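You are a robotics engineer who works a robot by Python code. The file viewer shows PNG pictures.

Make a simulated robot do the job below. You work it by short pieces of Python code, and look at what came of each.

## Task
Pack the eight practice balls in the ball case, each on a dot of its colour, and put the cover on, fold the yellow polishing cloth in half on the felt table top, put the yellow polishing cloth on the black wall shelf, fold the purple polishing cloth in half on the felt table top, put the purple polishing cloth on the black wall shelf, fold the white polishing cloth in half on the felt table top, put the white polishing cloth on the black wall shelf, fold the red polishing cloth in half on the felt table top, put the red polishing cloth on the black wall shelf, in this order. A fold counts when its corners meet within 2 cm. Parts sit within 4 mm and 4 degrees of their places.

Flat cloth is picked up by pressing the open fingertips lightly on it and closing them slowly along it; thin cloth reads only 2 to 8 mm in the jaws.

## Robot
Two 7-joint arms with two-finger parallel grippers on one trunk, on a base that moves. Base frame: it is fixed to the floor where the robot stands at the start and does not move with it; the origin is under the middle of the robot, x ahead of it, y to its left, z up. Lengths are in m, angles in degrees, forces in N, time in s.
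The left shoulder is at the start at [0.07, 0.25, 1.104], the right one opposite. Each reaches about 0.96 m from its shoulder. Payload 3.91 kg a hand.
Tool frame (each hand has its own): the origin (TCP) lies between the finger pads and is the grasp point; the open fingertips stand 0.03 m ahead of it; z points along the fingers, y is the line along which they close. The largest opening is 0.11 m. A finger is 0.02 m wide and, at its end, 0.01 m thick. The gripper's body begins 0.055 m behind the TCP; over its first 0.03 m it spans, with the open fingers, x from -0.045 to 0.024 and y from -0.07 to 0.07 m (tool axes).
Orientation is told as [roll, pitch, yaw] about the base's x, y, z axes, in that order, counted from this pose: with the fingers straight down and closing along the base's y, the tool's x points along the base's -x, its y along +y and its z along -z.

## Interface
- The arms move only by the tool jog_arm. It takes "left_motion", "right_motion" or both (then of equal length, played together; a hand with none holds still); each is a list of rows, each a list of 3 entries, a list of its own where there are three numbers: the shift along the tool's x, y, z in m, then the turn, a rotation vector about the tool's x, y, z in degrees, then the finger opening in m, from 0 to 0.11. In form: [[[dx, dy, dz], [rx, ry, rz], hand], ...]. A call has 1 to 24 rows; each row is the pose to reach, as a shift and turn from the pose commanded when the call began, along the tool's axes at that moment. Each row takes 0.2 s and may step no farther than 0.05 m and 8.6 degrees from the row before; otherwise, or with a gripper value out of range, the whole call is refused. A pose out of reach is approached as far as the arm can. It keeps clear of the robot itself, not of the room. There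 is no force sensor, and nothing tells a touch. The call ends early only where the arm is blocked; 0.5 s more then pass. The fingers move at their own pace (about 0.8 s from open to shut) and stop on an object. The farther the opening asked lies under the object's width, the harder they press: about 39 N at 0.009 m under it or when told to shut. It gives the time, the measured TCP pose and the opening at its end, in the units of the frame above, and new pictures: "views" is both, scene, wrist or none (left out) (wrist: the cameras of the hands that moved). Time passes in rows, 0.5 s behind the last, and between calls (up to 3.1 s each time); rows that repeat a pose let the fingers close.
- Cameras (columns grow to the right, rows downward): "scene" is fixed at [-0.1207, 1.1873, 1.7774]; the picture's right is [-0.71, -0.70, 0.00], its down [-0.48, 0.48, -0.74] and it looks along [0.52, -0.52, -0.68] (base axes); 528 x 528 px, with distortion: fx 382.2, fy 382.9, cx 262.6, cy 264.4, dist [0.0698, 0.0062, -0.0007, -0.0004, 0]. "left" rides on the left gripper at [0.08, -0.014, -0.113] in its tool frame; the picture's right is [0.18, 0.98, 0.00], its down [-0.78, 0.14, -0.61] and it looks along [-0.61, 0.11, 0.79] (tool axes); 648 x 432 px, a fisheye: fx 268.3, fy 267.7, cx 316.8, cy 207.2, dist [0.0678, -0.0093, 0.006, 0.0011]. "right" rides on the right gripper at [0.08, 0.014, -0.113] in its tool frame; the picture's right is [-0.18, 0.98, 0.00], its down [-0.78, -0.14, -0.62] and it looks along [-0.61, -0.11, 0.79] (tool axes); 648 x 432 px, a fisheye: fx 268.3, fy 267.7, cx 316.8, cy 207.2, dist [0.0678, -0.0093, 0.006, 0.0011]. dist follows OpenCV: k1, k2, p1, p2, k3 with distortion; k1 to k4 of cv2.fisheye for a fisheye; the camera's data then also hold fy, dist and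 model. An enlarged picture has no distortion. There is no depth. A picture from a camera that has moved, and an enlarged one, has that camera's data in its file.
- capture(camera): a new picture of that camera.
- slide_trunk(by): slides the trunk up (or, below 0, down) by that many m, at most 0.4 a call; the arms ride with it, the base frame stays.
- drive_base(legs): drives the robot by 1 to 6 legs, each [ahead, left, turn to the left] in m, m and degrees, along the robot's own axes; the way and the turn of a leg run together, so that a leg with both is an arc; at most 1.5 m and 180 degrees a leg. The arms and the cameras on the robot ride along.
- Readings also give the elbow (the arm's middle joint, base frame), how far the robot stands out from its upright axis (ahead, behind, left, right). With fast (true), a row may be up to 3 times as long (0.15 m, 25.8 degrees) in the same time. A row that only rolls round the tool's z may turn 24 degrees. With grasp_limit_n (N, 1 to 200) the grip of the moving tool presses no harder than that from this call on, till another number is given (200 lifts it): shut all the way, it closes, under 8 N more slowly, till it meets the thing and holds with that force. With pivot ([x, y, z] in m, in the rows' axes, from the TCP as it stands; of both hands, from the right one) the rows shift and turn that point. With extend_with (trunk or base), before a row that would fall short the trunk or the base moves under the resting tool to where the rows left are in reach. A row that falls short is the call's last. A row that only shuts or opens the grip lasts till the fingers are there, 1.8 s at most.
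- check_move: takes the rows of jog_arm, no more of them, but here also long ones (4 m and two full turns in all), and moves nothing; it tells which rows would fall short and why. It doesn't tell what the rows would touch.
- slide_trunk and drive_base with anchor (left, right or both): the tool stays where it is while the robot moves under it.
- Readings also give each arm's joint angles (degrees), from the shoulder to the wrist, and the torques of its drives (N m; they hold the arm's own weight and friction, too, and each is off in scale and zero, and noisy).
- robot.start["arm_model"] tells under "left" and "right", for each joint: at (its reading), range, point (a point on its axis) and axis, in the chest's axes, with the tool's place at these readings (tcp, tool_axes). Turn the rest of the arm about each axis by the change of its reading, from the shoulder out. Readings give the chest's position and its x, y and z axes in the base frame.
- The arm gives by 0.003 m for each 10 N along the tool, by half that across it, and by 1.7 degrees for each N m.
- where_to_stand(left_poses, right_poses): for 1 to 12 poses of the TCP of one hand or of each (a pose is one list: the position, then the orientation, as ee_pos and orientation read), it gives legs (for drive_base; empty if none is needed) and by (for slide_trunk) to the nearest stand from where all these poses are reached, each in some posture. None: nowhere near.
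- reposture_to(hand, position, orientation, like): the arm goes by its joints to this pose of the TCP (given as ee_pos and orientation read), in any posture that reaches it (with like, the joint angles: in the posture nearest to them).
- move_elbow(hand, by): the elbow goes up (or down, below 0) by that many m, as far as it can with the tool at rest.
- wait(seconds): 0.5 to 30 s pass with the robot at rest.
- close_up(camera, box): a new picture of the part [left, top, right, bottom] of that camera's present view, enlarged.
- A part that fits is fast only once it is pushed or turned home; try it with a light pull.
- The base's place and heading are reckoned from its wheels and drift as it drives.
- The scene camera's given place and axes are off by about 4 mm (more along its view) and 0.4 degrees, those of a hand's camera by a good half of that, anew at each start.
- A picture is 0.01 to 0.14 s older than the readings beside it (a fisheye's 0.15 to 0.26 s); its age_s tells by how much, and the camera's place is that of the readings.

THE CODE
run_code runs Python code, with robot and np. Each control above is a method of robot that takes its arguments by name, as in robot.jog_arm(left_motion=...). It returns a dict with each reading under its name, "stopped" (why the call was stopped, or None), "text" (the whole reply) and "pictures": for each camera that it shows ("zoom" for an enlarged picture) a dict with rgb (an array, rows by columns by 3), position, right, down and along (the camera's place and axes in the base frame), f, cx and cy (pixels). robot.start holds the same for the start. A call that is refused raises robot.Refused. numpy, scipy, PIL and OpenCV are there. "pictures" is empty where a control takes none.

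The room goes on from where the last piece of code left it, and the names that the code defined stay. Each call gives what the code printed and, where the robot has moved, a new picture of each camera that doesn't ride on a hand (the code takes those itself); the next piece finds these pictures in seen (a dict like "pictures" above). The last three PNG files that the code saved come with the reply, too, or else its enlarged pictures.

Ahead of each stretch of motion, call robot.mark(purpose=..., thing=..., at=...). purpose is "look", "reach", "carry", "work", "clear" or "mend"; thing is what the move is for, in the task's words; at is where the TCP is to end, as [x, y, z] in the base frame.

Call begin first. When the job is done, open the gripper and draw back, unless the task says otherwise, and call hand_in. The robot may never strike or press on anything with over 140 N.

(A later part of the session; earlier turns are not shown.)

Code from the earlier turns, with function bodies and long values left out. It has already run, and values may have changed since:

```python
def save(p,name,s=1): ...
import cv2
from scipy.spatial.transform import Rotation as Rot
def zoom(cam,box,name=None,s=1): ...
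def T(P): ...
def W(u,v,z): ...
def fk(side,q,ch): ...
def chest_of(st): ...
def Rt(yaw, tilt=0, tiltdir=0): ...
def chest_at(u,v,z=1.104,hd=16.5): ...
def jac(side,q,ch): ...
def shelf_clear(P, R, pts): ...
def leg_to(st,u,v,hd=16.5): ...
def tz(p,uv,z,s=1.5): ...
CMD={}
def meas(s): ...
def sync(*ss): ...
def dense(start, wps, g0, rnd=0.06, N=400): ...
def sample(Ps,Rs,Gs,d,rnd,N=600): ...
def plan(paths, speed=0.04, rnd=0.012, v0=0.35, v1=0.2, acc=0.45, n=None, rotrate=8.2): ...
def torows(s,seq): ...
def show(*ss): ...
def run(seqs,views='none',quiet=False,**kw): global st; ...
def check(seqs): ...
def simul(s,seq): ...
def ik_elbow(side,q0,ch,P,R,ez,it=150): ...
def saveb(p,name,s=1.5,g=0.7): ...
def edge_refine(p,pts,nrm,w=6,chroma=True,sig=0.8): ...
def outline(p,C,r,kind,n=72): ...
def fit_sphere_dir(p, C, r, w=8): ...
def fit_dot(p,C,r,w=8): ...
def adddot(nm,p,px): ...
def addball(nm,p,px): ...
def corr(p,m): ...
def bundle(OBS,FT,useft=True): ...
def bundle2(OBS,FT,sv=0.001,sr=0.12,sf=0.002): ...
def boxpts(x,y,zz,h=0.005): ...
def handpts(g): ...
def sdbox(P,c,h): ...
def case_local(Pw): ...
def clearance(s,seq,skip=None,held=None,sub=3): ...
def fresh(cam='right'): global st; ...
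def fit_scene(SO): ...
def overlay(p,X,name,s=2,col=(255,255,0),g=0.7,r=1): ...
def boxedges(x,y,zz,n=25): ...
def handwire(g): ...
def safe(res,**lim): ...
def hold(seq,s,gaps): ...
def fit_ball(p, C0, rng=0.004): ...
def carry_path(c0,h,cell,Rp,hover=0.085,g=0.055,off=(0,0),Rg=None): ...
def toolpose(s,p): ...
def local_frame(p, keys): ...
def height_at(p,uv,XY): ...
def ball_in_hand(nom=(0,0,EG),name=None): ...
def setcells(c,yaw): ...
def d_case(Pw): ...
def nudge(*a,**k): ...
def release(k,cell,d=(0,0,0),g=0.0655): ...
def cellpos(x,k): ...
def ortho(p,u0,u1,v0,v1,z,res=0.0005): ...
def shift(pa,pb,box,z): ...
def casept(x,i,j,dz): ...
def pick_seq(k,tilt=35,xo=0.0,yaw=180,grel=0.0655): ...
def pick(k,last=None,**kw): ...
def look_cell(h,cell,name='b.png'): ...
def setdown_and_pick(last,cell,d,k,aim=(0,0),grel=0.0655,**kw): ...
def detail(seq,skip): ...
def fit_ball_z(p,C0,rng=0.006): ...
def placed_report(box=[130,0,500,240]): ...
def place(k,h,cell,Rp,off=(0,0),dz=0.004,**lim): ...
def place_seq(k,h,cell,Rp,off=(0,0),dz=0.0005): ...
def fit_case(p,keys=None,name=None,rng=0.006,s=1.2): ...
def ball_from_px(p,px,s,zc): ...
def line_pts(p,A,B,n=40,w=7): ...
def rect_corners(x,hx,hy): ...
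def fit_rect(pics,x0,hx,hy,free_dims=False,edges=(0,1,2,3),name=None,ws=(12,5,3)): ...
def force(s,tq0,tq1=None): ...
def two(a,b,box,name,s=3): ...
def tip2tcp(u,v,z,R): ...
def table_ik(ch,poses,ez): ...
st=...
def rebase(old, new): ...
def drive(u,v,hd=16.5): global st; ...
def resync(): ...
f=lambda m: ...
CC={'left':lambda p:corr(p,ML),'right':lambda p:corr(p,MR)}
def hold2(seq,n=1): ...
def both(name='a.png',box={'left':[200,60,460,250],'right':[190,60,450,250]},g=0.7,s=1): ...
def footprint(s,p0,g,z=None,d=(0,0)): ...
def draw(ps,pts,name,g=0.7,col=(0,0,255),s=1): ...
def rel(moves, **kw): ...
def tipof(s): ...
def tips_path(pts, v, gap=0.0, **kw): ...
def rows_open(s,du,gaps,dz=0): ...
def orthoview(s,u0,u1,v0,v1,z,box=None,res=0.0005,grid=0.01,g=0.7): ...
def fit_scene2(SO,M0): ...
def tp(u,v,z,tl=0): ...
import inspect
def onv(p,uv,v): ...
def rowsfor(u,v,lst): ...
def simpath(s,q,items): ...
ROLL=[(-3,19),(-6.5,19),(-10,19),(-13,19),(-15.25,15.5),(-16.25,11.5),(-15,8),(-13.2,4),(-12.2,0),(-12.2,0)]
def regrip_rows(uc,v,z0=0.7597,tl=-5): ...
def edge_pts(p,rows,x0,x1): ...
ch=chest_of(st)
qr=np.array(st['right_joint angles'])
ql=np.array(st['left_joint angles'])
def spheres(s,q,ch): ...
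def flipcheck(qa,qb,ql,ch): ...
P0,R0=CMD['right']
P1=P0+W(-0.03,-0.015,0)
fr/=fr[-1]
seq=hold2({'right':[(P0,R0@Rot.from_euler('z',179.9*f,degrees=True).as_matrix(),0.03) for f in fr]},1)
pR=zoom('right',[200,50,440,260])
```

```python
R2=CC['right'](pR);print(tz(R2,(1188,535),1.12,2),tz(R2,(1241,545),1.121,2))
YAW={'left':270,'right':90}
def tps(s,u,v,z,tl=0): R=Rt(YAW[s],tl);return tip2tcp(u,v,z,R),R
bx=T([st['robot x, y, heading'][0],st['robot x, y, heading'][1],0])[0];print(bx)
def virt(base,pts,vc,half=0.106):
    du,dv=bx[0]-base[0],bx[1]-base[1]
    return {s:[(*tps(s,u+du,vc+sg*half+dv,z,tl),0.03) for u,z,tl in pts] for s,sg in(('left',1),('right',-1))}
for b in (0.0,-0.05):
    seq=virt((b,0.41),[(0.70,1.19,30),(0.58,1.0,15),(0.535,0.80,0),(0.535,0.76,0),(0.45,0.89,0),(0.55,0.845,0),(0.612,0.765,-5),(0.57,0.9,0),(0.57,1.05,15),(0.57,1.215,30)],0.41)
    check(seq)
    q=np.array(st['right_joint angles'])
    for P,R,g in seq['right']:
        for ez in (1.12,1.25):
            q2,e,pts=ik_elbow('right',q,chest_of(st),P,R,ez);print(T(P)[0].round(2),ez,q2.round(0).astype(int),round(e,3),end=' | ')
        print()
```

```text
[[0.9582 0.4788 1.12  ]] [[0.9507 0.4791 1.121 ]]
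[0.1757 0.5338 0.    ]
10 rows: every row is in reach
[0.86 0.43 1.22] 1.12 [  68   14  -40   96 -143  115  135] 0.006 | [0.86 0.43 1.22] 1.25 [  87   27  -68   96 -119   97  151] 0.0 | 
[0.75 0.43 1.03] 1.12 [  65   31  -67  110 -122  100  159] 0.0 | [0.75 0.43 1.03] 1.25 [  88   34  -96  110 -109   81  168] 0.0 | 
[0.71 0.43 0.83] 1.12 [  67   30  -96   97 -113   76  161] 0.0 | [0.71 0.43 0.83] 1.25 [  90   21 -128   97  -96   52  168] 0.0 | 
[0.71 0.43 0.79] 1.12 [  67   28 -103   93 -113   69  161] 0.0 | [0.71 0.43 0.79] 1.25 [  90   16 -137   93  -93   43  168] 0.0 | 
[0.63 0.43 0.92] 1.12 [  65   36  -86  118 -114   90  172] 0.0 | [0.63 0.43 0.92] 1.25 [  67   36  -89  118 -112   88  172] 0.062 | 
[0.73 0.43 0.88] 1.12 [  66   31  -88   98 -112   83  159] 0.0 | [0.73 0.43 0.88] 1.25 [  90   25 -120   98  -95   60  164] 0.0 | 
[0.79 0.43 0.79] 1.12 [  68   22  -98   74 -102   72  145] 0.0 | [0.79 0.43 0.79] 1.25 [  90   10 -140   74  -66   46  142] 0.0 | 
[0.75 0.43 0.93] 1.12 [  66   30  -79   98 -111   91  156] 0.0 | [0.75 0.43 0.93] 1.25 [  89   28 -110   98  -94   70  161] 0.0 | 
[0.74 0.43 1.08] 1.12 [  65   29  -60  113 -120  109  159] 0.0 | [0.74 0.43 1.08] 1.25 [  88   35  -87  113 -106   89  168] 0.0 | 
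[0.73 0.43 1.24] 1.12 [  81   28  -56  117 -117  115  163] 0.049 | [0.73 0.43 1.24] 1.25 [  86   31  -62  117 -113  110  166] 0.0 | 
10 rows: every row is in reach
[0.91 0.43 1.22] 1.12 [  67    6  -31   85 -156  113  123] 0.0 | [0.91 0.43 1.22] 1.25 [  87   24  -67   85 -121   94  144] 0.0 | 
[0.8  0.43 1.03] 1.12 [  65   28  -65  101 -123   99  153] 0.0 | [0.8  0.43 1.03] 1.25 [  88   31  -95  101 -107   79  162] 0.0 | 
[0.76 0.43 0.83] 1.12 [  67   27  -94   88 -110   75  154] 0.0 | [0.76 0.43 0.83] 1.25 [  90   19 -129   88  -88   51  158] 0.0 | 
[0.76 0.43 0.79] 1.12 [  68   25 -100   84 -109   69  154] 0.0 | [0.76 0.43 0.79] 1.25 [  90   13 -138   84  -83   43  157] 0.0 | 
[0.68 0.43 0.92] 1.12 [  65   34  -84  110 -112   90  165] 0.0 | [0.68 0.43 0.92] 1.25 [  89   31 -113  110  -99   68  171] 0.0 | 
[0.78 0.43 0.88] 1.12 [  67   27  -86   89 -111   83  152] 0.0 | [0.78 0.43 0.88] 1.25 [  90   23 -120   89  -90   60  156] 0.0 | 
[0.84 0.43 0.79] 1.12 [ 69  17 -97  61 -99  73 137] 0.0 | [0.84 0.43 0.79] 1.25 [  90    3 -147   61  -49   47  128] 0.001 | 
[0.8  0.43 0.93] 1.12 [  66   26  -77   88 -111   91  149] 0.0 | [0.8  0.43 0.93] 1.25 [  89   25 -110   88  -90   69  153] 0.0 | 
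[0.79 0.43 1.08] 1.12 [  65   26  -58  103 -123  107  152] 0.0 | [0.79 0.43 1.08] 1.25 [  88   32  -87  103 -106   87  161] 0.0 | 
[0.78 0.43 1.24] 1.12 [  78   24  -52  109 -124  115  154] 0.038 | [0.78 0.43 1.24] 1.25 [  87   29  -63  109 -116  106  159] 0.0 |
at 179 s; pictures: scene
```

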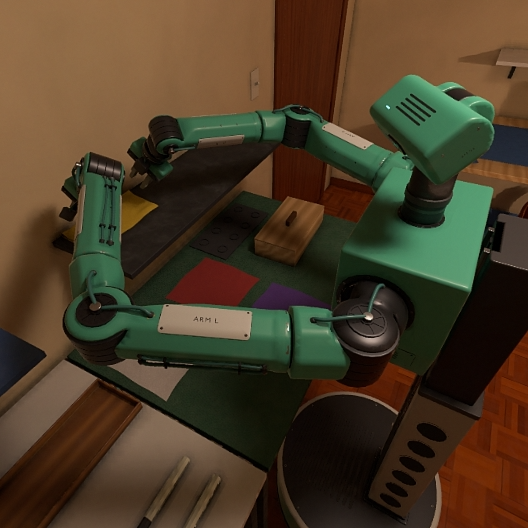

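```python
robot.mark(purpose='reach',thing='purple polishing cloth',at=list(W(0.535,0.513,0.79)))
drive(-0.04,0.45)
show('left','right')
paths={s:[(*tps(s,0.70,(T(CMD[s][0])[0][1]*0.7+v*0.3),1.17,30),0.04),(*tps(s,0.58,v,1.0,12),0.05),(*tps(s,0.537,v,0.86,0),0.05)] for s,v in(('left',0.513),('right',0.303))}
seq=hold2(plan(paths,speed=0.045),1)
check(seq)
print([round(x[3],3) for x in simul('left',seq['left'])]);print([round(x[3],3) for x in simul('right',seq['right'])])
```

```text
None [[-0.0392  0.4454  0.    ]] 17.3
left t 181.8 uvz [0.7662 0.6218 1.2184] err mm [0.1 0.8 0.3] deg 0.06 gap 0.0305 q [94.8, 29.6, -82.2, 78.9, 61.2, -74.6, -38.7] elbow [0.384 0.878 1.295] chest z 1.2645
right t 181.8 uvz [0.7712 0.4065 1.2176] err mm [ 0.4 -0.9  0.6] deg 0.11 gap 0.03 q [98.3, 15.9, -87.9, 71.4, -117.6, 74.2, 148.5] elbow [0.422 0.113 1.32 ] chest z 1.2645
13 rows: every row is in reach
[np.float64(0.171), np.float64(0.177), np.float64(0.176), np.float64(0.163), np.float64(0.157), np.float64(0.159), np.float64(0.167), np.float64(0.177), np.float64(0.185), np.float64(0.199), np.float64(0.211), np.float64(0.214), np.float64(0.214)]
[np.float64(0.169), np.float64(0.176), np.float64(0.176), np.float64(0.163), np.float64(0.157), np.float64(0.159), np.float64(0.167), np.float64(0.177), np.float64(0.185), np.float64(0.199), np.float64(0.211), np.float64(0.214), np.float64(0.214)]
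at 182 s; pictures: scene
```

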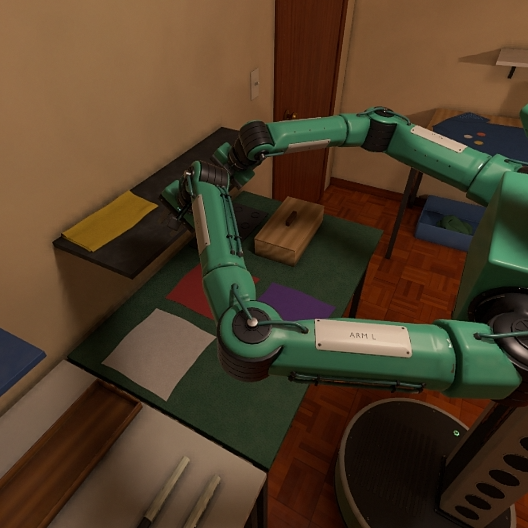

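```python
run(seq)
ps=both('a.png',box={'left':[110,0,530,250],'right':[110,0,530,250]},g=0.6)
```

```text
left t 185.5 uvz [0.5374 0.5127 0.89  ] err mm [ 0.4 -0.3  0. ] deg 0.17 gap 0.0492 q [71.2, 24.2, -91.7, 92.1, 72.1, -81.1, -21.2] elbow [0.383 0.847 1.141] chest z 1.2634
right t 185.5 uvz [0.5371 0.3076 0.8915] err mm [0.1 4.6 1.5] deg 0.2 gap 0.0492 q [74.7, 34.8, -96.2, 97.2, -104.7, 77.0, 155.3] elbow [ 0.366 -0.015  1.17 ] chest z 1.2634
at 186 s; pictures: scene, a.png
```

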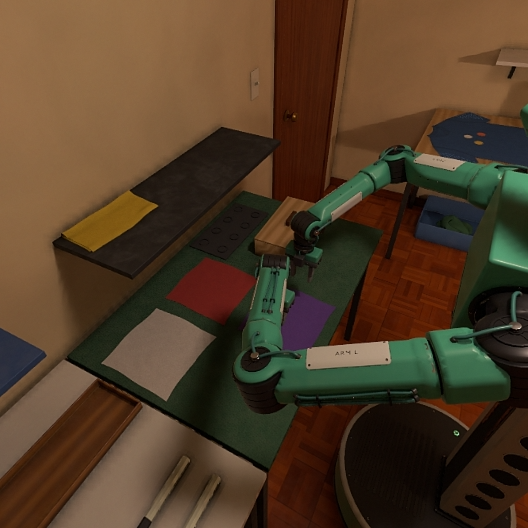

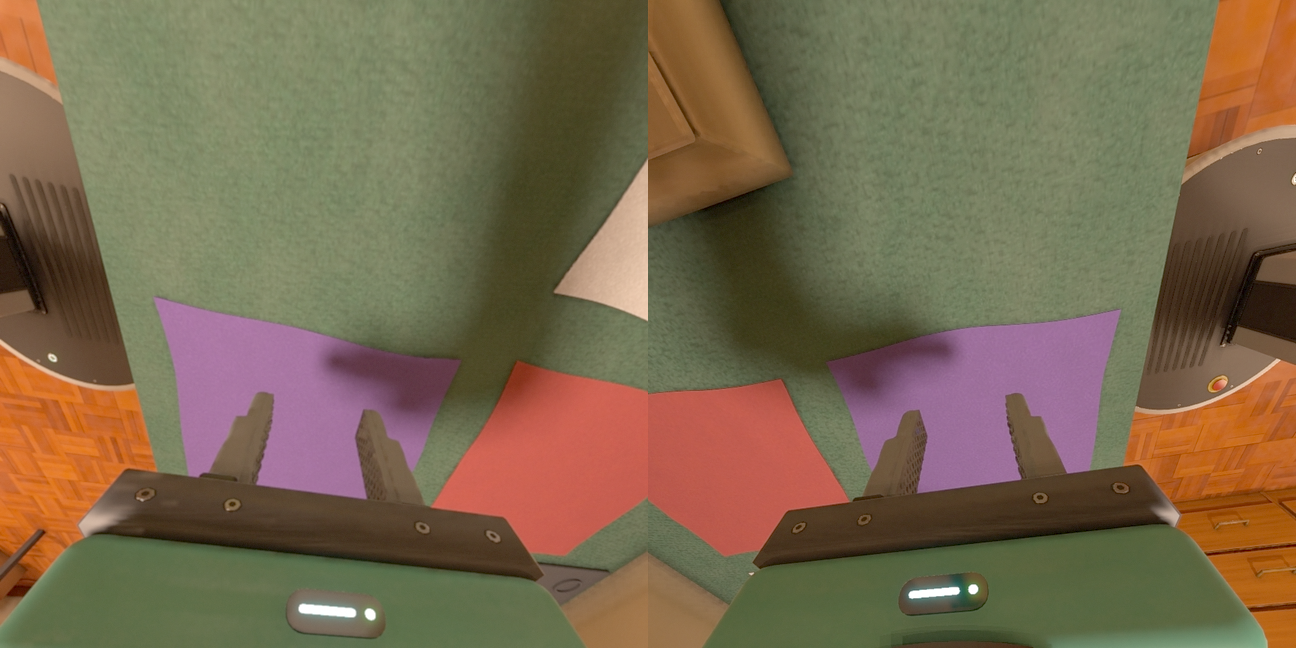

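```python
ps={s:zoom(s,[130,60,510,240]) for s in('left','right')}
for s in ps: P,R=toolpose(s,ps[s]);print(s,'now',T(P)[0],T(P-CMD[s][0])[0]*1000)
def maskof(A,col):
    A=cv2.GaussianBlur(A.astype(np.float32),(0,0),1);r,g,b=A[...,0],A[...,1],A[...,2]
    if col=='purple': return (b>g*1.1)
    if col=='red': return (r>g*2.2)
    if col=='white': return (r>g*1.08)&(r<g*1.7)&(b>g*0.62)
def outline(p,s,col,u0,u1,v0,v1,z=0.760,res=0.0005):
    A=ortho(CC[s](p),u0,u1,v0,v1,z,res);m=maskof(A,col).astype(np.uint8)
    n,lab,stt,_=cv2.connectedComponentsWithStats(m);m=lab==1+np.argmax(stt[1:,4])
    us=np.arange(u1,u0,-res);vs=np.arange(v1,v0,-res)
    return A,m,us,vs
def report(s,A,m,us,vs):
    sg=1 if s=='left' else -1
    uu=us[m.any(1)];uc=(uu.max()+uu.min())/2
    def edge(u):
        row=m[np.argmin(abs(us-u))];return (vs[row].max() if sg>0 else vs[row].min())
    print(s,'side edge',[(round(u,3),round(edge(u),4)) for u in uc+np.array([-0.115,-0.06,-0.03,0,0.03,0.06,0.115])])
    ve=edge(uc)
    for d in (0.008,0.017,0.027):
        col=m[:,np.argmin(abs(vs-(ve-sg*d)))];a,b=us[col].min(),us[col].max();print('  in',d,'near %.4f far %.4f mid %.4f len %.4f'%(a,b,(a+b)/2,b-a))
ims=[]
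for s,(v0,v1) in(('left',(0.46,0.56)),('right',(0.255,0.355))):
    A,m,us,vs=outline(ps[s],s,'purple',0.39,0.69,v0,v1);report(s,A,m,us,vs);B=(255*(A/255.)**0.6).astype(np.uint8);B[m^cv2.erode(m.astype(np.uint8),np.ones((3,3))).astype(bool)]=255;ims.append(B)
save({'rgb':np.hstack(ims)},'a.png',1.5)
```

```text
left now [0.5363 0.5119 0.8883] [-0.6943 -1.0693 -1.7209]
right now [0.5361 0.3075 0.8908] [-0.8985  4.5021  0.8358]
left side edge [(np.float64(0.42), np.float64(0.536)), (np.float64(0.475), np.float64(0.5345)), (np.float64(0.505), np.float64(0.5345)), (np.float64(0.535), np.float64(0.533)), (np.float64(0.565), np.float64(0.531)), (np.float64(0.595), np.float64(0.529)), (np.float64(0.65), np.float64(0.532))]
  in 0.008 near 0.4095 far 0.6590 mid 0.5343 len 0.2495
  in 0.017 near 0.4110 far 0.6590 mid 0.5350 len 0.2480
  in 0.027 near 0.4125 far 0.6590 mid 0.5358 len 0.2465
right side edge [(np.float64(0.418), np.float64(0.2895)), (np.float64(0.473), np.float64(0.288)), (np.float64(0.503), np.float64(0.284)), (np.float64(0.533), np.float64(0.281)), (np.float64(0.563), np.float64(0.281)), (np.float64(0.593), np.float64(0.283)), (np.float64(0.648), np.float64(0.2865))]
  in 0.008 near 0.4555 far 0.6555 mid 0.5555 len 0.2000
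  in 0.017 near 0.4075 far 0.6555 mid 0.5315 len 0.2480
  in 0.027 near 0.4085 far 0.6555 mid 0.5320 len 0.2470
at 186 s; pictures: a.png
```

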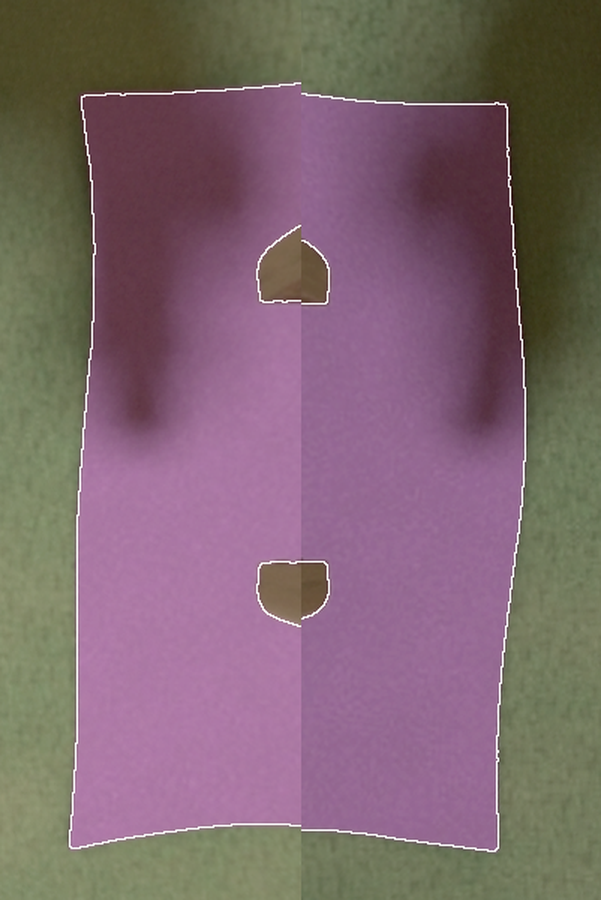

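```python
CMD['right']=(CMD['right'][0]+W(0,0.003,0.0005),CMD['right'][1])
G={'left':(0.535,0.516),'right':(0.5318,0.298)}
TQ={s:np.array(st[s+'_joint torques']) for s in G}
seq={}
for s,(u,v) in G.items():
    u0,v0,_=T(CMD[s][0])[0]
    seq[s]=[(*tps(s,u0+(u-u0)*f,v0+(v-v0)*f,z,0),0.05) for f,z in[(0.25,0.845),(0.6,0.82),(0.9,0.795),(1,0.776),(1,0.766),(1,0.7615),(1,0.759),(1,0.759)]]
run(seq)
for s in seq: force(s,TQ[s]);P,R=meas(s);print(T(P+R[:,2]*0.03))
ps=both('a.png',box={'left':[200,70,440,230],'right':[200,70,440,230]},g=0.55)
```

```text
left t 187.4 uvz [0.5352 0.5169 0.7925] err mm [0.2 0.9 3.5] deg 0.14 gap 0.0492 q [64.2, 21.8, -95.2, 83.3, 66.8, -73.0, -24.5] elbow [0.369 0.833 1.097] chest z 1.2644
right t 187.4 uvz [0.5323 0.296  0.7911] err mm [ 0.5 -2.   2.1] deg 0.1 gap 0.049 q [66.3, 32.7, -98.7, 89.4, -111.2, 69.0, 152.7] elbow [0.354 0.001 1.12 ] chest z 1.2644
left dtq [-3.36 -0.71 -2.88 -0.64  0.14  0.   -0.01] F(uvz) [0.1 1.5 7.4]
[[0.5353 0.5169 0.7625]]
right dtq [-3.57  0.3  -3.35  0.28  0.17 -0.36  0.01] F(uvz) [2.5 0.3 5.6]
[[0.5323 0.296  0.7611]]
at 187 s; pictures: scene, a.png
```

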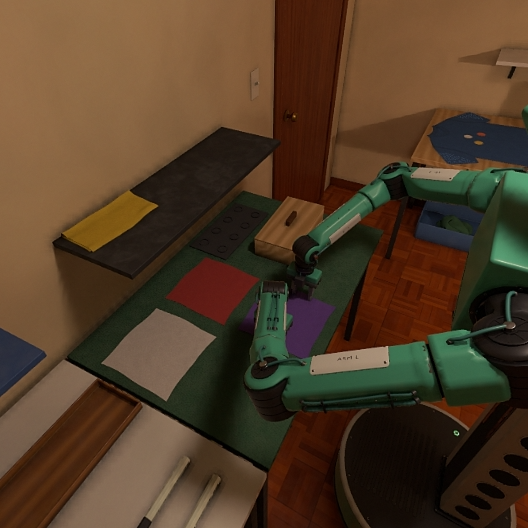

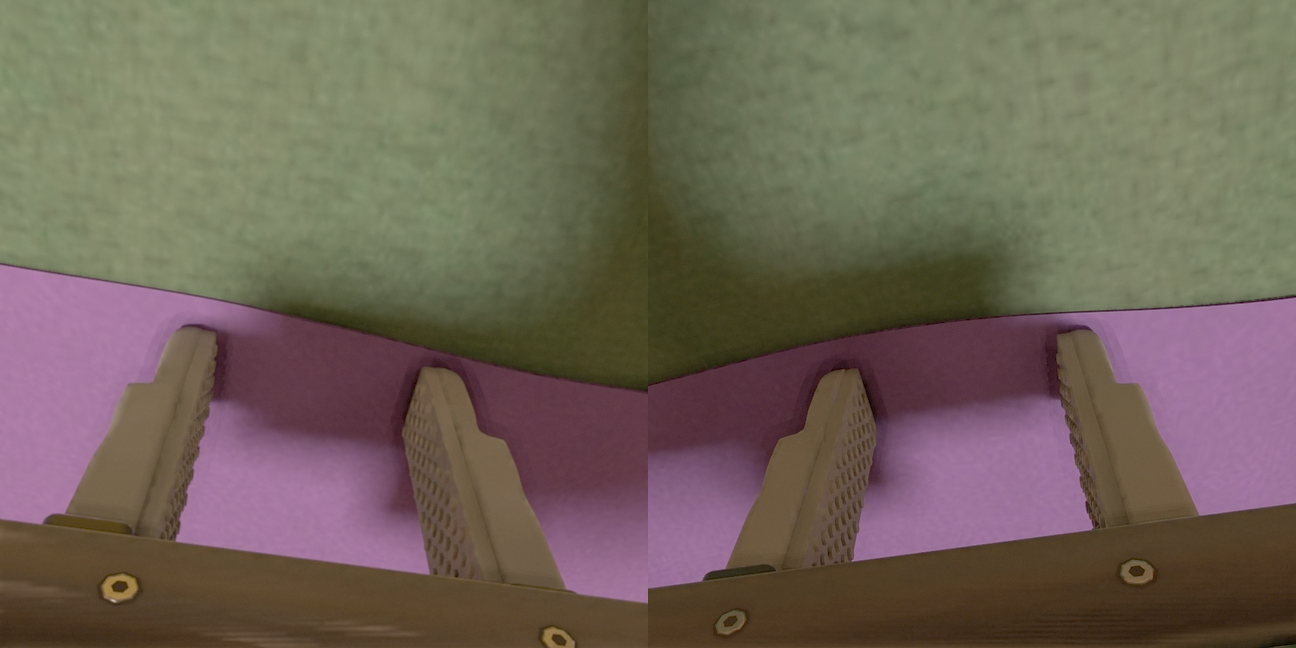

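```python
robot.mark(purpose='work',thing='purple polishing cloth',at=list(W(0.612,0.516,0.795)))
gs=[0.045,0.040,0.035,0.030,0.025,0.020,0.015,0.010,0.005,0,0]
rel({'left':[((0,0,0.0003),g) for g in gs],'right':[((0,0,0),g) for g in gs]})
ps=both('a.png',box={'left':[110,40,530,230],'right':[110,40,530,230]},g=0.55)
pz=both('b.png',box={'left':[260,100,370,210],'right':[265,100,375,210]},g=0.5)
```

```text
left t 191.9 uvz [0.5364 0.5148 0.7918] err mm [ 1.4 -1.2  2.5] deg 0.37 gap 0.0026 q [64.2, 21.5, -95.3, 83.2, 66.7, -73.4, -24.1] elbow [0.372 0.83  1.094] chest z 1.2647
right t 191.9 uvz [0.532  0.2963 0.7911] err mm [ 0.2 -1.7  2.1] deg 0.17 gap 0.0024 q [67.0, 32.6, -99.7, 89.5, -110.8, 68.3, 153.0] elbow [0.356 0.    1.127] chest z 1.2647
at 192 s; pictures: scene, a.png, b.png
```

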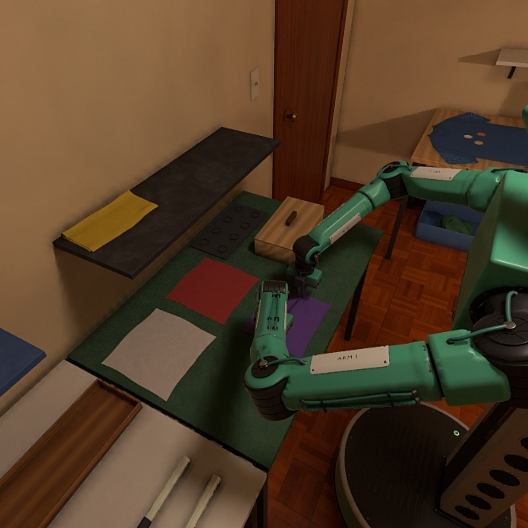

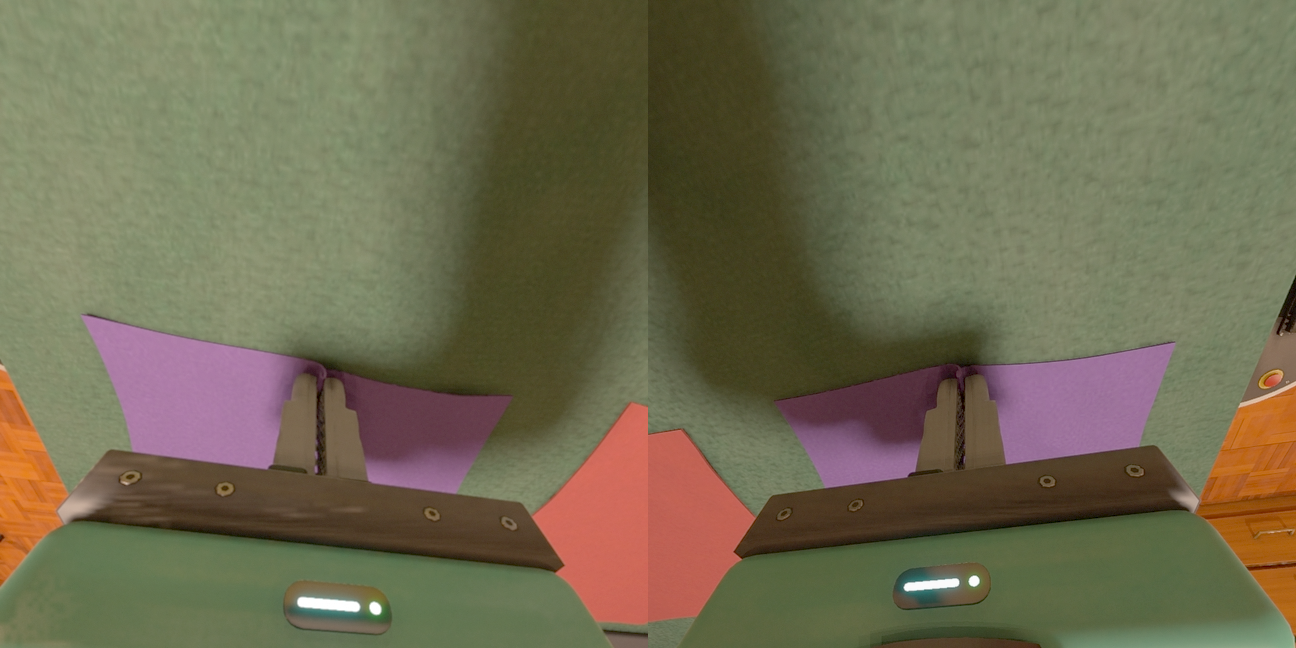

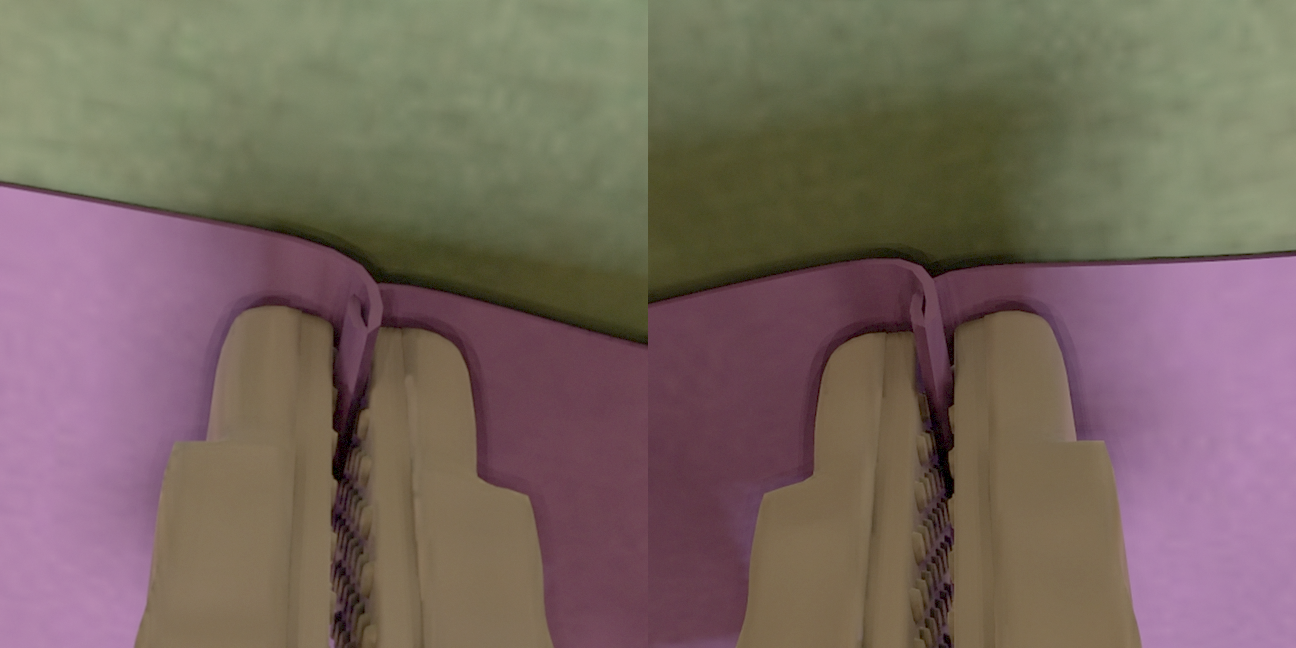

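```python
L2=CC['left'](ps['left']);R2=CC['right'](ps['right'])
print('L',tz(L2,(82,315),0.76,1),tz(L2,(323,368),0.76,1),tz(L2,(512,397),0.76,1))
print('R',tz(R2,(1174-648,343),0.76,1),tz(R2,(960-648,367),0.76,1),tz(R2,(775-648,402),0.76,1))
```

```text
L [[0.4248 0.5355 0.76  ]] [[0.537  0.5296 0.76  ]] [[0.641  0.5313 0.76  ]]
R [[0.4239 0.2881 0.76  ]] [[0.5303 0.2818 0.76  ]] [[0.6372 0.2839 0.76  ]]
at 192 s; pictures: none, as the robot has not moved
```

```python
VV={'left':0.516,'right':0.298}
def mk(pts,VV,gap=0,du={'left':0,'right':0}): return {s:[(*tps(s,u+du[s],v,z,tl),gap) for u,z,tl in pts] for s,v in VV.items()}
seq=hold2(plan(mk([(0.527,0.80,0),(0.492,0.86,0),(0.46,0.892,0)],VV),speed=0.025),1)
check(seq);run(seq)
ps=both('a.png',box={'left':[240,50,400,210],'right':[240,50,400,210]},g=0.5)
```

```text
9 rows: every row is in reach
left t 194.0 uvz [0.4601 0.5168 0.922 ] err mm [0.1 0.8 0. ] deg 0.28 gap 0.0023 q [71.9, 28.9, -91.7, 108.2, 71.4, -85.3, -10.1] elbow [0.373 0.877 1.15 ] chest z 1.2628
right t 194.0 uvz [0.4606 0.2956 0.9213] err mm [ 0.6 -2.4 -0.7] deg 0.37 gap 0.0024 q [75.6, 41.3, -96.2, 113.4, -106.7, 79.8, 164.6] elbow [ 0.34  -0.051  1.181] chest z 1.2628
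at 194 s; pictures: scene, a.png
```

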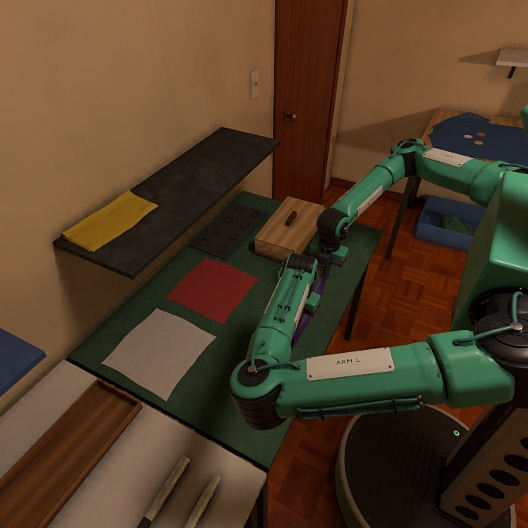

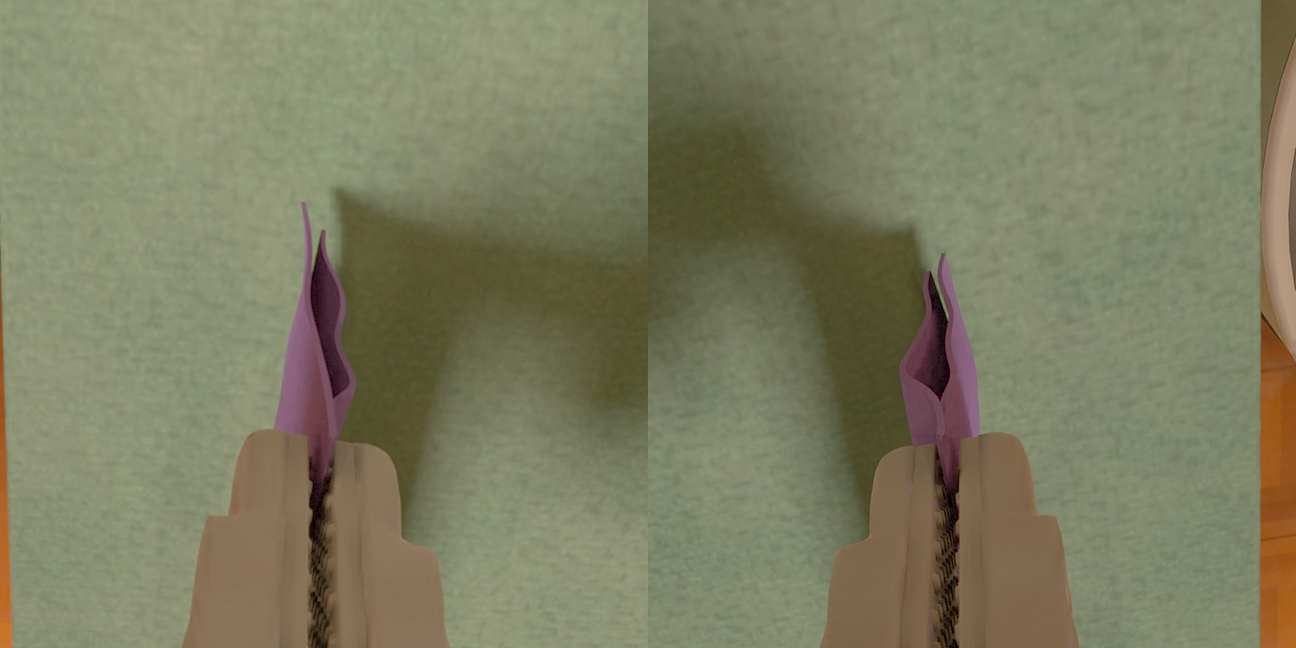

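```python
lay=[(0.485,0.877,0),(0.52,0.866,0),(0.558,0.845,0),(0.59,0.812,-2),(0.609,0.78,-4),(0.615,0.7655,-5)]
seq=hold2(plan(mk(lay,VV),speed=0.024),1)
run(seq)
robot.mark(purpose='clear',thing='purple polishing cloth',at=list(W(0.617,0.516,0.825)))
m=[((0,0,0),0.008),((0,0,0),0.016),((0,0,0.002),0.0205),((0,0,0.014),0.0205),((0,0,0.028),0.0205),((0,0,0.030),0.0205),((0,0,0.030),0.0205)]
rel({'left':m,'right':m})
ps=both('a.png',box={'left':[140,60,400,233],'right':[235,60,495,233]},g=0.55)
```

```text
left t 197.5 uvz [0.6194 0.5147 0.7951] err mm [ 1.8 -1.3 -0.3] deg 0.24 gap 0.0021 q [65.7, 13.5, -91.0, 61.0, 75.8, -76.0, -41.1] elbow [0.389 0.775 1.1  ] chest z 1.2629
right t 197.5 uvz [0.6183 0.2966 0.7949] err mm [ 0.7 -1.4 -0.5] deg 0.32 gap 0.0025 q [68.1, 23.9, -95.7, 67.3, -100.2, 72.7, 136.2] elbow [0.382 0.059 1.124] chest z 1.2629
left t 200.1 uvz [0.6184 0.5156 0.8249] err mm [ 0.8 -0.4 -0.5] deg 0.0 gap 0.0205 q [68.4, 14.9, -91.5, 64.7, 77.5, -78.0, -39.1] elbow [0.395 0.785 1.12 ] chest z 1.2624
right t 200.1 uvz [0.6191 0.297  0.8259] err mm [ 1.5 -1.   0.5] deg 0.24 gap 0.0202 q [70.4, 25.5, -94.9, 70.9, -99.4, 75.2, 137.6] elbow [0.385 0.044 1.138] chest z 1.2624
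at 200 s; pictures: scene, a.png
```

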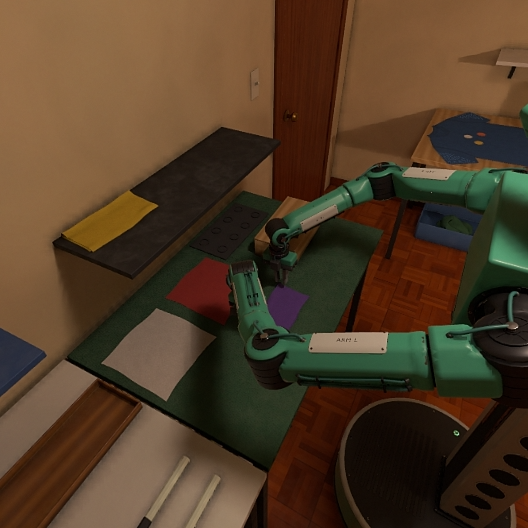

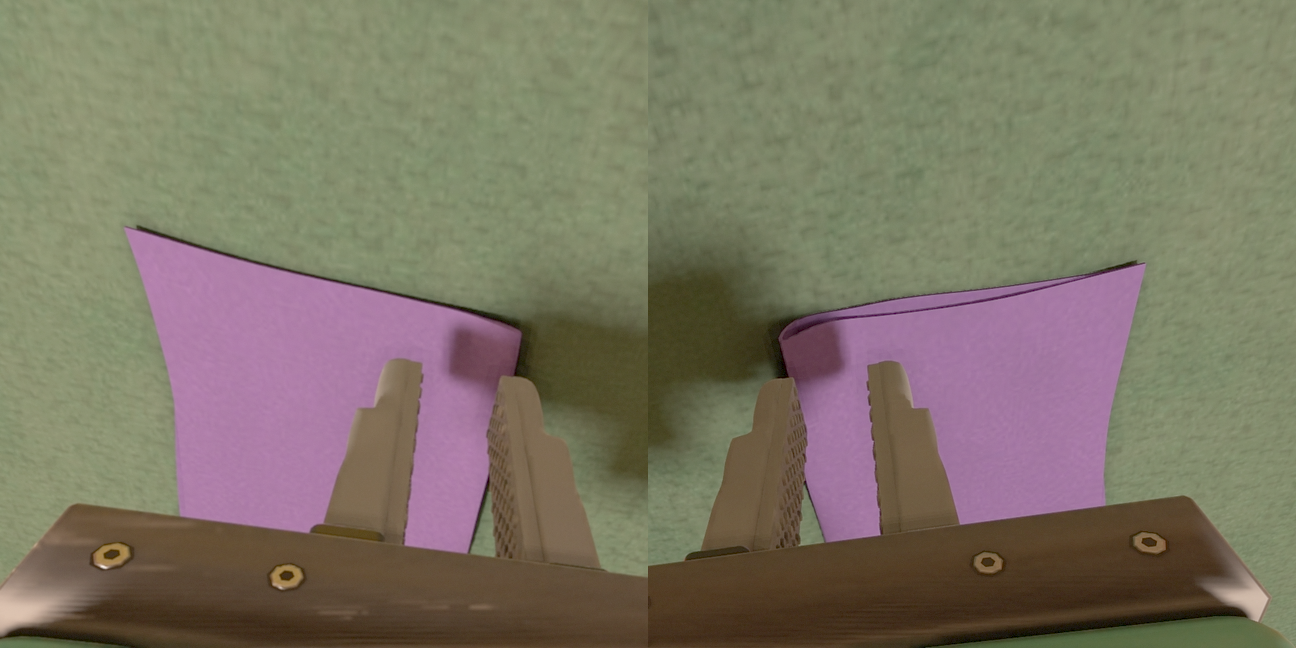

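```python
L2=CC['left'](ps['left']);R2=CC['right'](ps['right'])
print('L corner',tz(L2,(124,228),0.762,1),'crease',tz(L2,(521,331),0.768,1),tz(L2,(513,376),0.768,1),tz(L2,(470,550),0.768,1))
print('R corner',tz(R2,(1146-648,264),0.762,1),'crease',tz(R2,(780-648,338),0.768,1),tz(R2,(790-648,378),0.768,1),tz(R2,(826-648,540),0.768,1))
a=zoom('left',[180,85,270,175]);b=zoom('right',[375,95,465,185]);c=zoom('left',[280,90,370,180]);d=zoom('right',[275,90,365,180])
saveb({'rgb':np.vstack([np.hstack([a['rgb'],b['rgb']]),np.hstack([c['rgb'],d['rgb']])])},'a.png',1,0.45)
```

```text
L corner [[0.5055 0.5337 0.762 ]] crease [[0.6311 0.5298 0.768 ]] [[0.6324 0.5144 0.768 ]] [[0.6338 0.4336 0.768 ]]
R corner [[0.5071 0.2875 0.762 ]] crease [[0.6298 0.2845 0.768 ]] [[0.6298 0.299  0.768 ]] [[0.6318 0.3755 0.768 ]]
at 200 s; pictures: a.png
```

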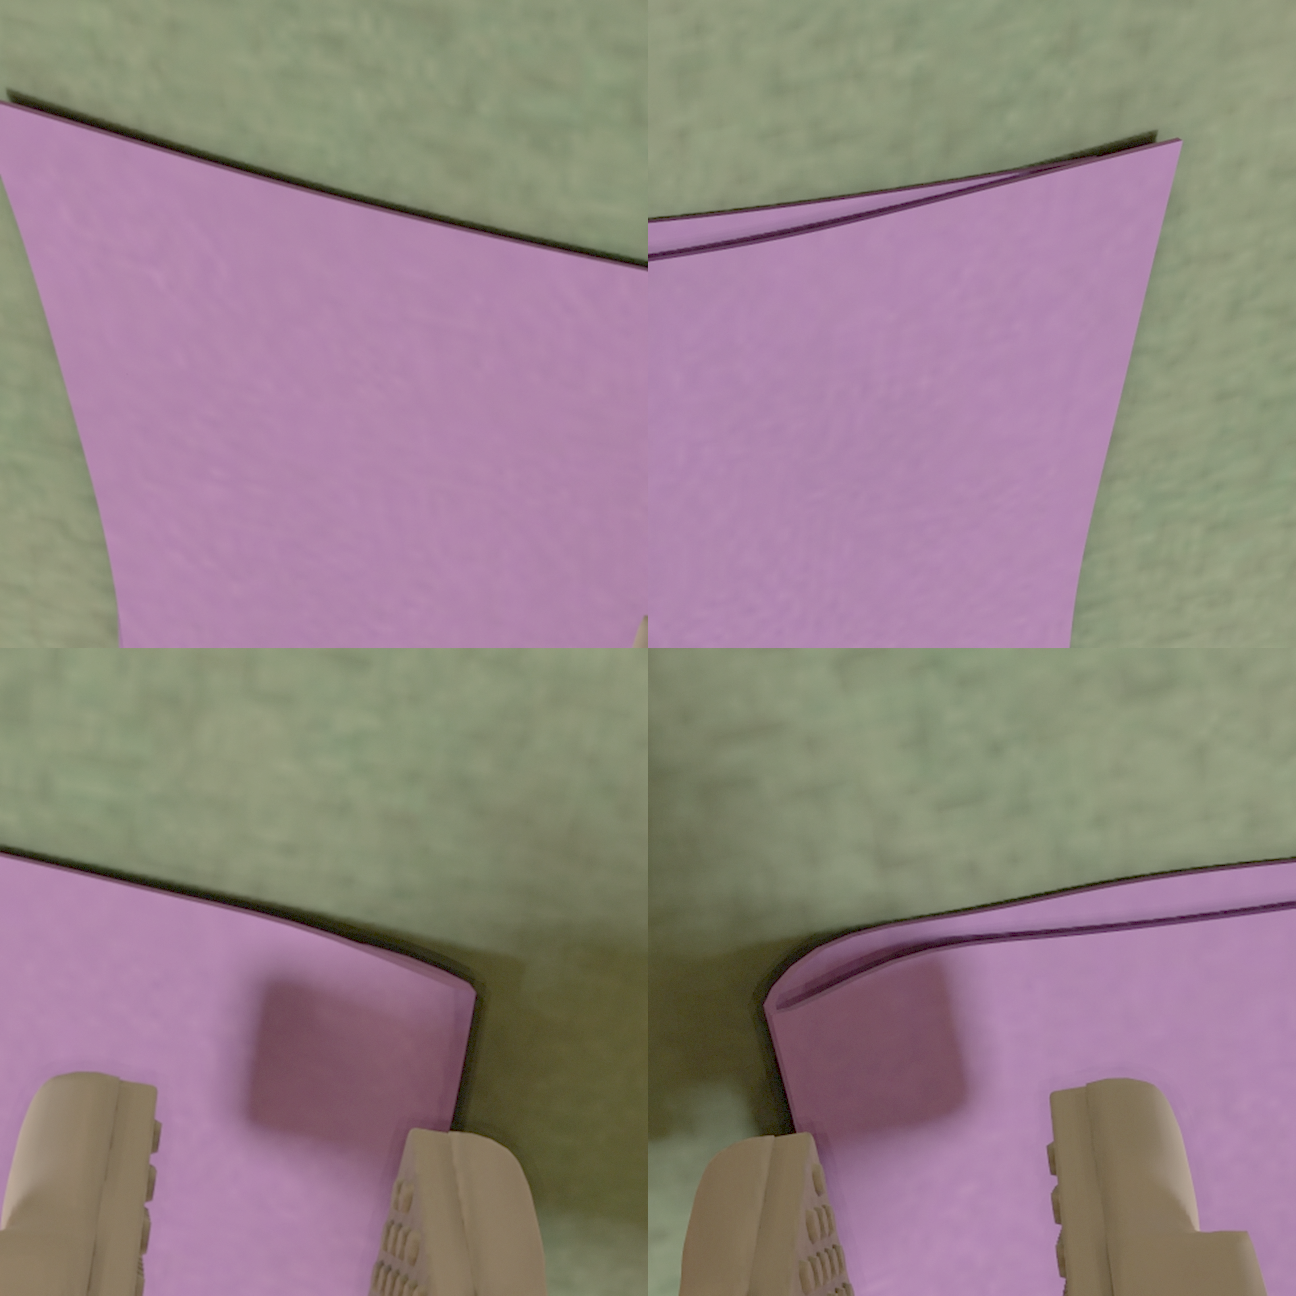

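```python
def regrip_rows(s,uc,v,z0=0.7597,tl=-5):
    c=uc-0.0038
    r=[(*tps(s,c+du,v,z0+dz,tl),0.0205) for du,dz in[(-0.005,0.026),(-0.001,0.017),(0,0.009),(0,0.003),(0,0)]]
    r+=[(*tps(s,c+du/1000,v,z0+(0.0003 if g<19 else 0),tl),(0.0205 if g==19 else g/1000)) for du,g in ROLL]
    return r
robot.mark(purpose='reach',thing='purple polishing cloth',at=list(W(0.617,0.515,0.79)))
seq={'left':regrip_rows('left',0.6315,0.515),'right':regrip_rows('right',0.6293,0.300)}
run(seq)
pz=both('b.png',box={'left':[260,100,370,210],'right':[265,100,375,210]},g=0.5)
for ch,pp,vc in[(chest_at(-0.04,0.445,1.264,17.3),[(0.52,0.98,8)],0.41),(chest_at(0.2,0.36,1.484),[(0.76,1.20,8),(0.86,1.19,10),(0.975,1.126,12),(0.975,1.126,5)],0.327)]:
  for u,z,tl in pp:
    for s,sg in(('left',1),('right',-1)):
        P,R=tps(s,u,vc+sg*0.108,z,tl);q,e,pts=ik_elbow(s,st[s+'_joint angles'],ch,P,R,ch[0][2]-0.07);print(s,q.round(0).astype(int),round(e,3),round(shelf_clear(P,R,pts),3),end=' | ')
    print()
```

```text
left t 203.6 uvz [0.618  0.5158 0.7923] err mm [-0.1  0.8  2.4] deg 0.14 gap 0.0024 q [65.6, 12.9, -91.3, 59.8, 76.1, -75.8, -41.5] elbow [0.39  0.769 1.102] chest z 1.2634
right t 203.6 uvz [0.6143 0.2981 0.7922] err mm [-1.6 -1.9  2.3] deg 0.36 gap 0.0033 q [67.6, 24.0, -95.4, 67.8, -100.8, 72.4, 136.6] elbow [0.384 0.055 1.121] chest z 1.2634
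left [ 78  28 -86 105  72 -89 -15] 0.0 0.225 | right [  77   40  -84  110 -108   88  161] 0.0 0.225 | 
left [ 78  30 -86 106  72 -89 -14] 0.0 0.165 | right [  77   38  -84  109 -108   88  160] 0.0 0.165 | 
left [ 79  24 -85  87  71 -85 -27] 0.0 0.14 | right [  78   32  -84   91 -109   84  149] 0.0 0.14 | 
left [ 80  12 -95  56  77 -70 -43] 0.0 0.071 | right [  80   20  -94   60 -103   70  134] 0.0 0.071 | 
left [ 80   8 -94  47  83 -76 -50] 0.0 0.079 | right [ 80  16 -93  52 -97  76 127] 0.0 0.079 |
at 204 s; pictures: scene, b.png
```

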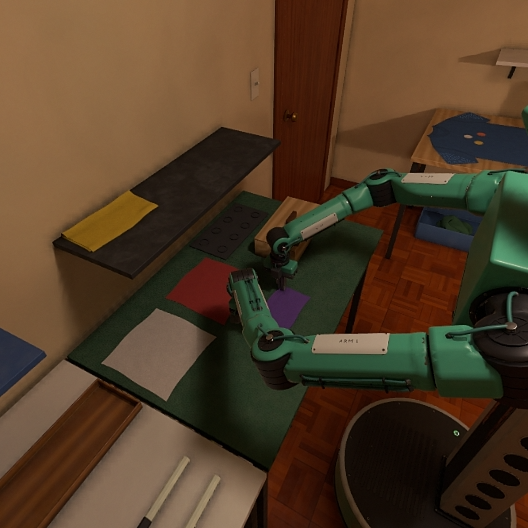

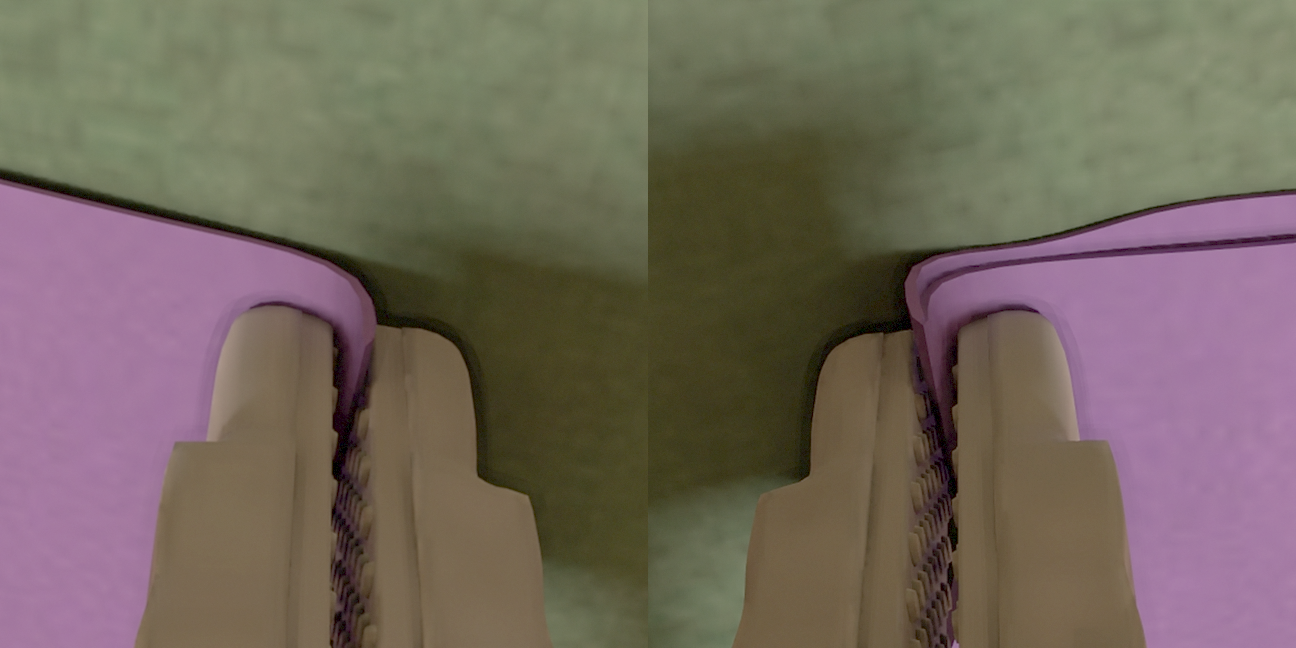

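```python
robot.mark(purpose='carry',thing='purple polishing cloth',at=list(W(0.97,0.433,1.155)))
VV={'left':0.515,'right':0.300}
seq=plan(mk([(0.607,0.80,-4),(0.572,0.85,-1),(0.54,0.91,2),(0.525,0.985,5)],VV),speed=0.035)
check(seq);run(seq)
st=robot.slide_trunk(by=0.22);print(st['stopped'])
drive(0.2,0.36)
show('left','right')
ps=both('a.png',box={'left':[100,0,560,300],'right':[100,0,560,300]},g=0.6)
```

```text
9 rows: every row is in reach
left t 205.9 uvz [0.522  0.5134 1.013 ] err mm [-0.4 -1.6 -1.9] deg 0.2 gap 0.0024 q [80.6, 27.8, -87.2, 104.0, 76.4, -89.0, -14.4] elbow [0.389 0.865 1.203] chest z 1.2636
right t 205.9 uvz [0.5227 0.2976 1.0143] err mm [ 0.3 -2.4 -0.6] deg 0.32 gap 0.0021 q [84.2, 40.0, -91.5, 108.9, -100.6, 84.9, 160.0] elbow [ 0.356 -0.043  1.231] chest z 1.2636
None
None [[0.198  0.3595 0.    ]] 16.5
left t 212.8 uvz [0.7619 0.4247 1.2328] err mm [ 0.4 -0.1 -0. ] deg 0.07 gap 0.0024 q [80.5, 27.7, -87.0, 104.0, 76.3, -89.2, -14.4] elbow [0.63  0.78  1.423] chest z 1.4841
right t 212.8 uvz [0.7596 0.2072 1.2338] err mm [-0.   0.  -0.2] deg 0.09 gap 0.0021 q [84.5, 40.0, -91.9, 109.1, -100.4, 84.7, 160.2] elbow [ 0.589 -0.131  1.454] chest z 1.4841
at 213 s; pictures: scene, a.png
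```

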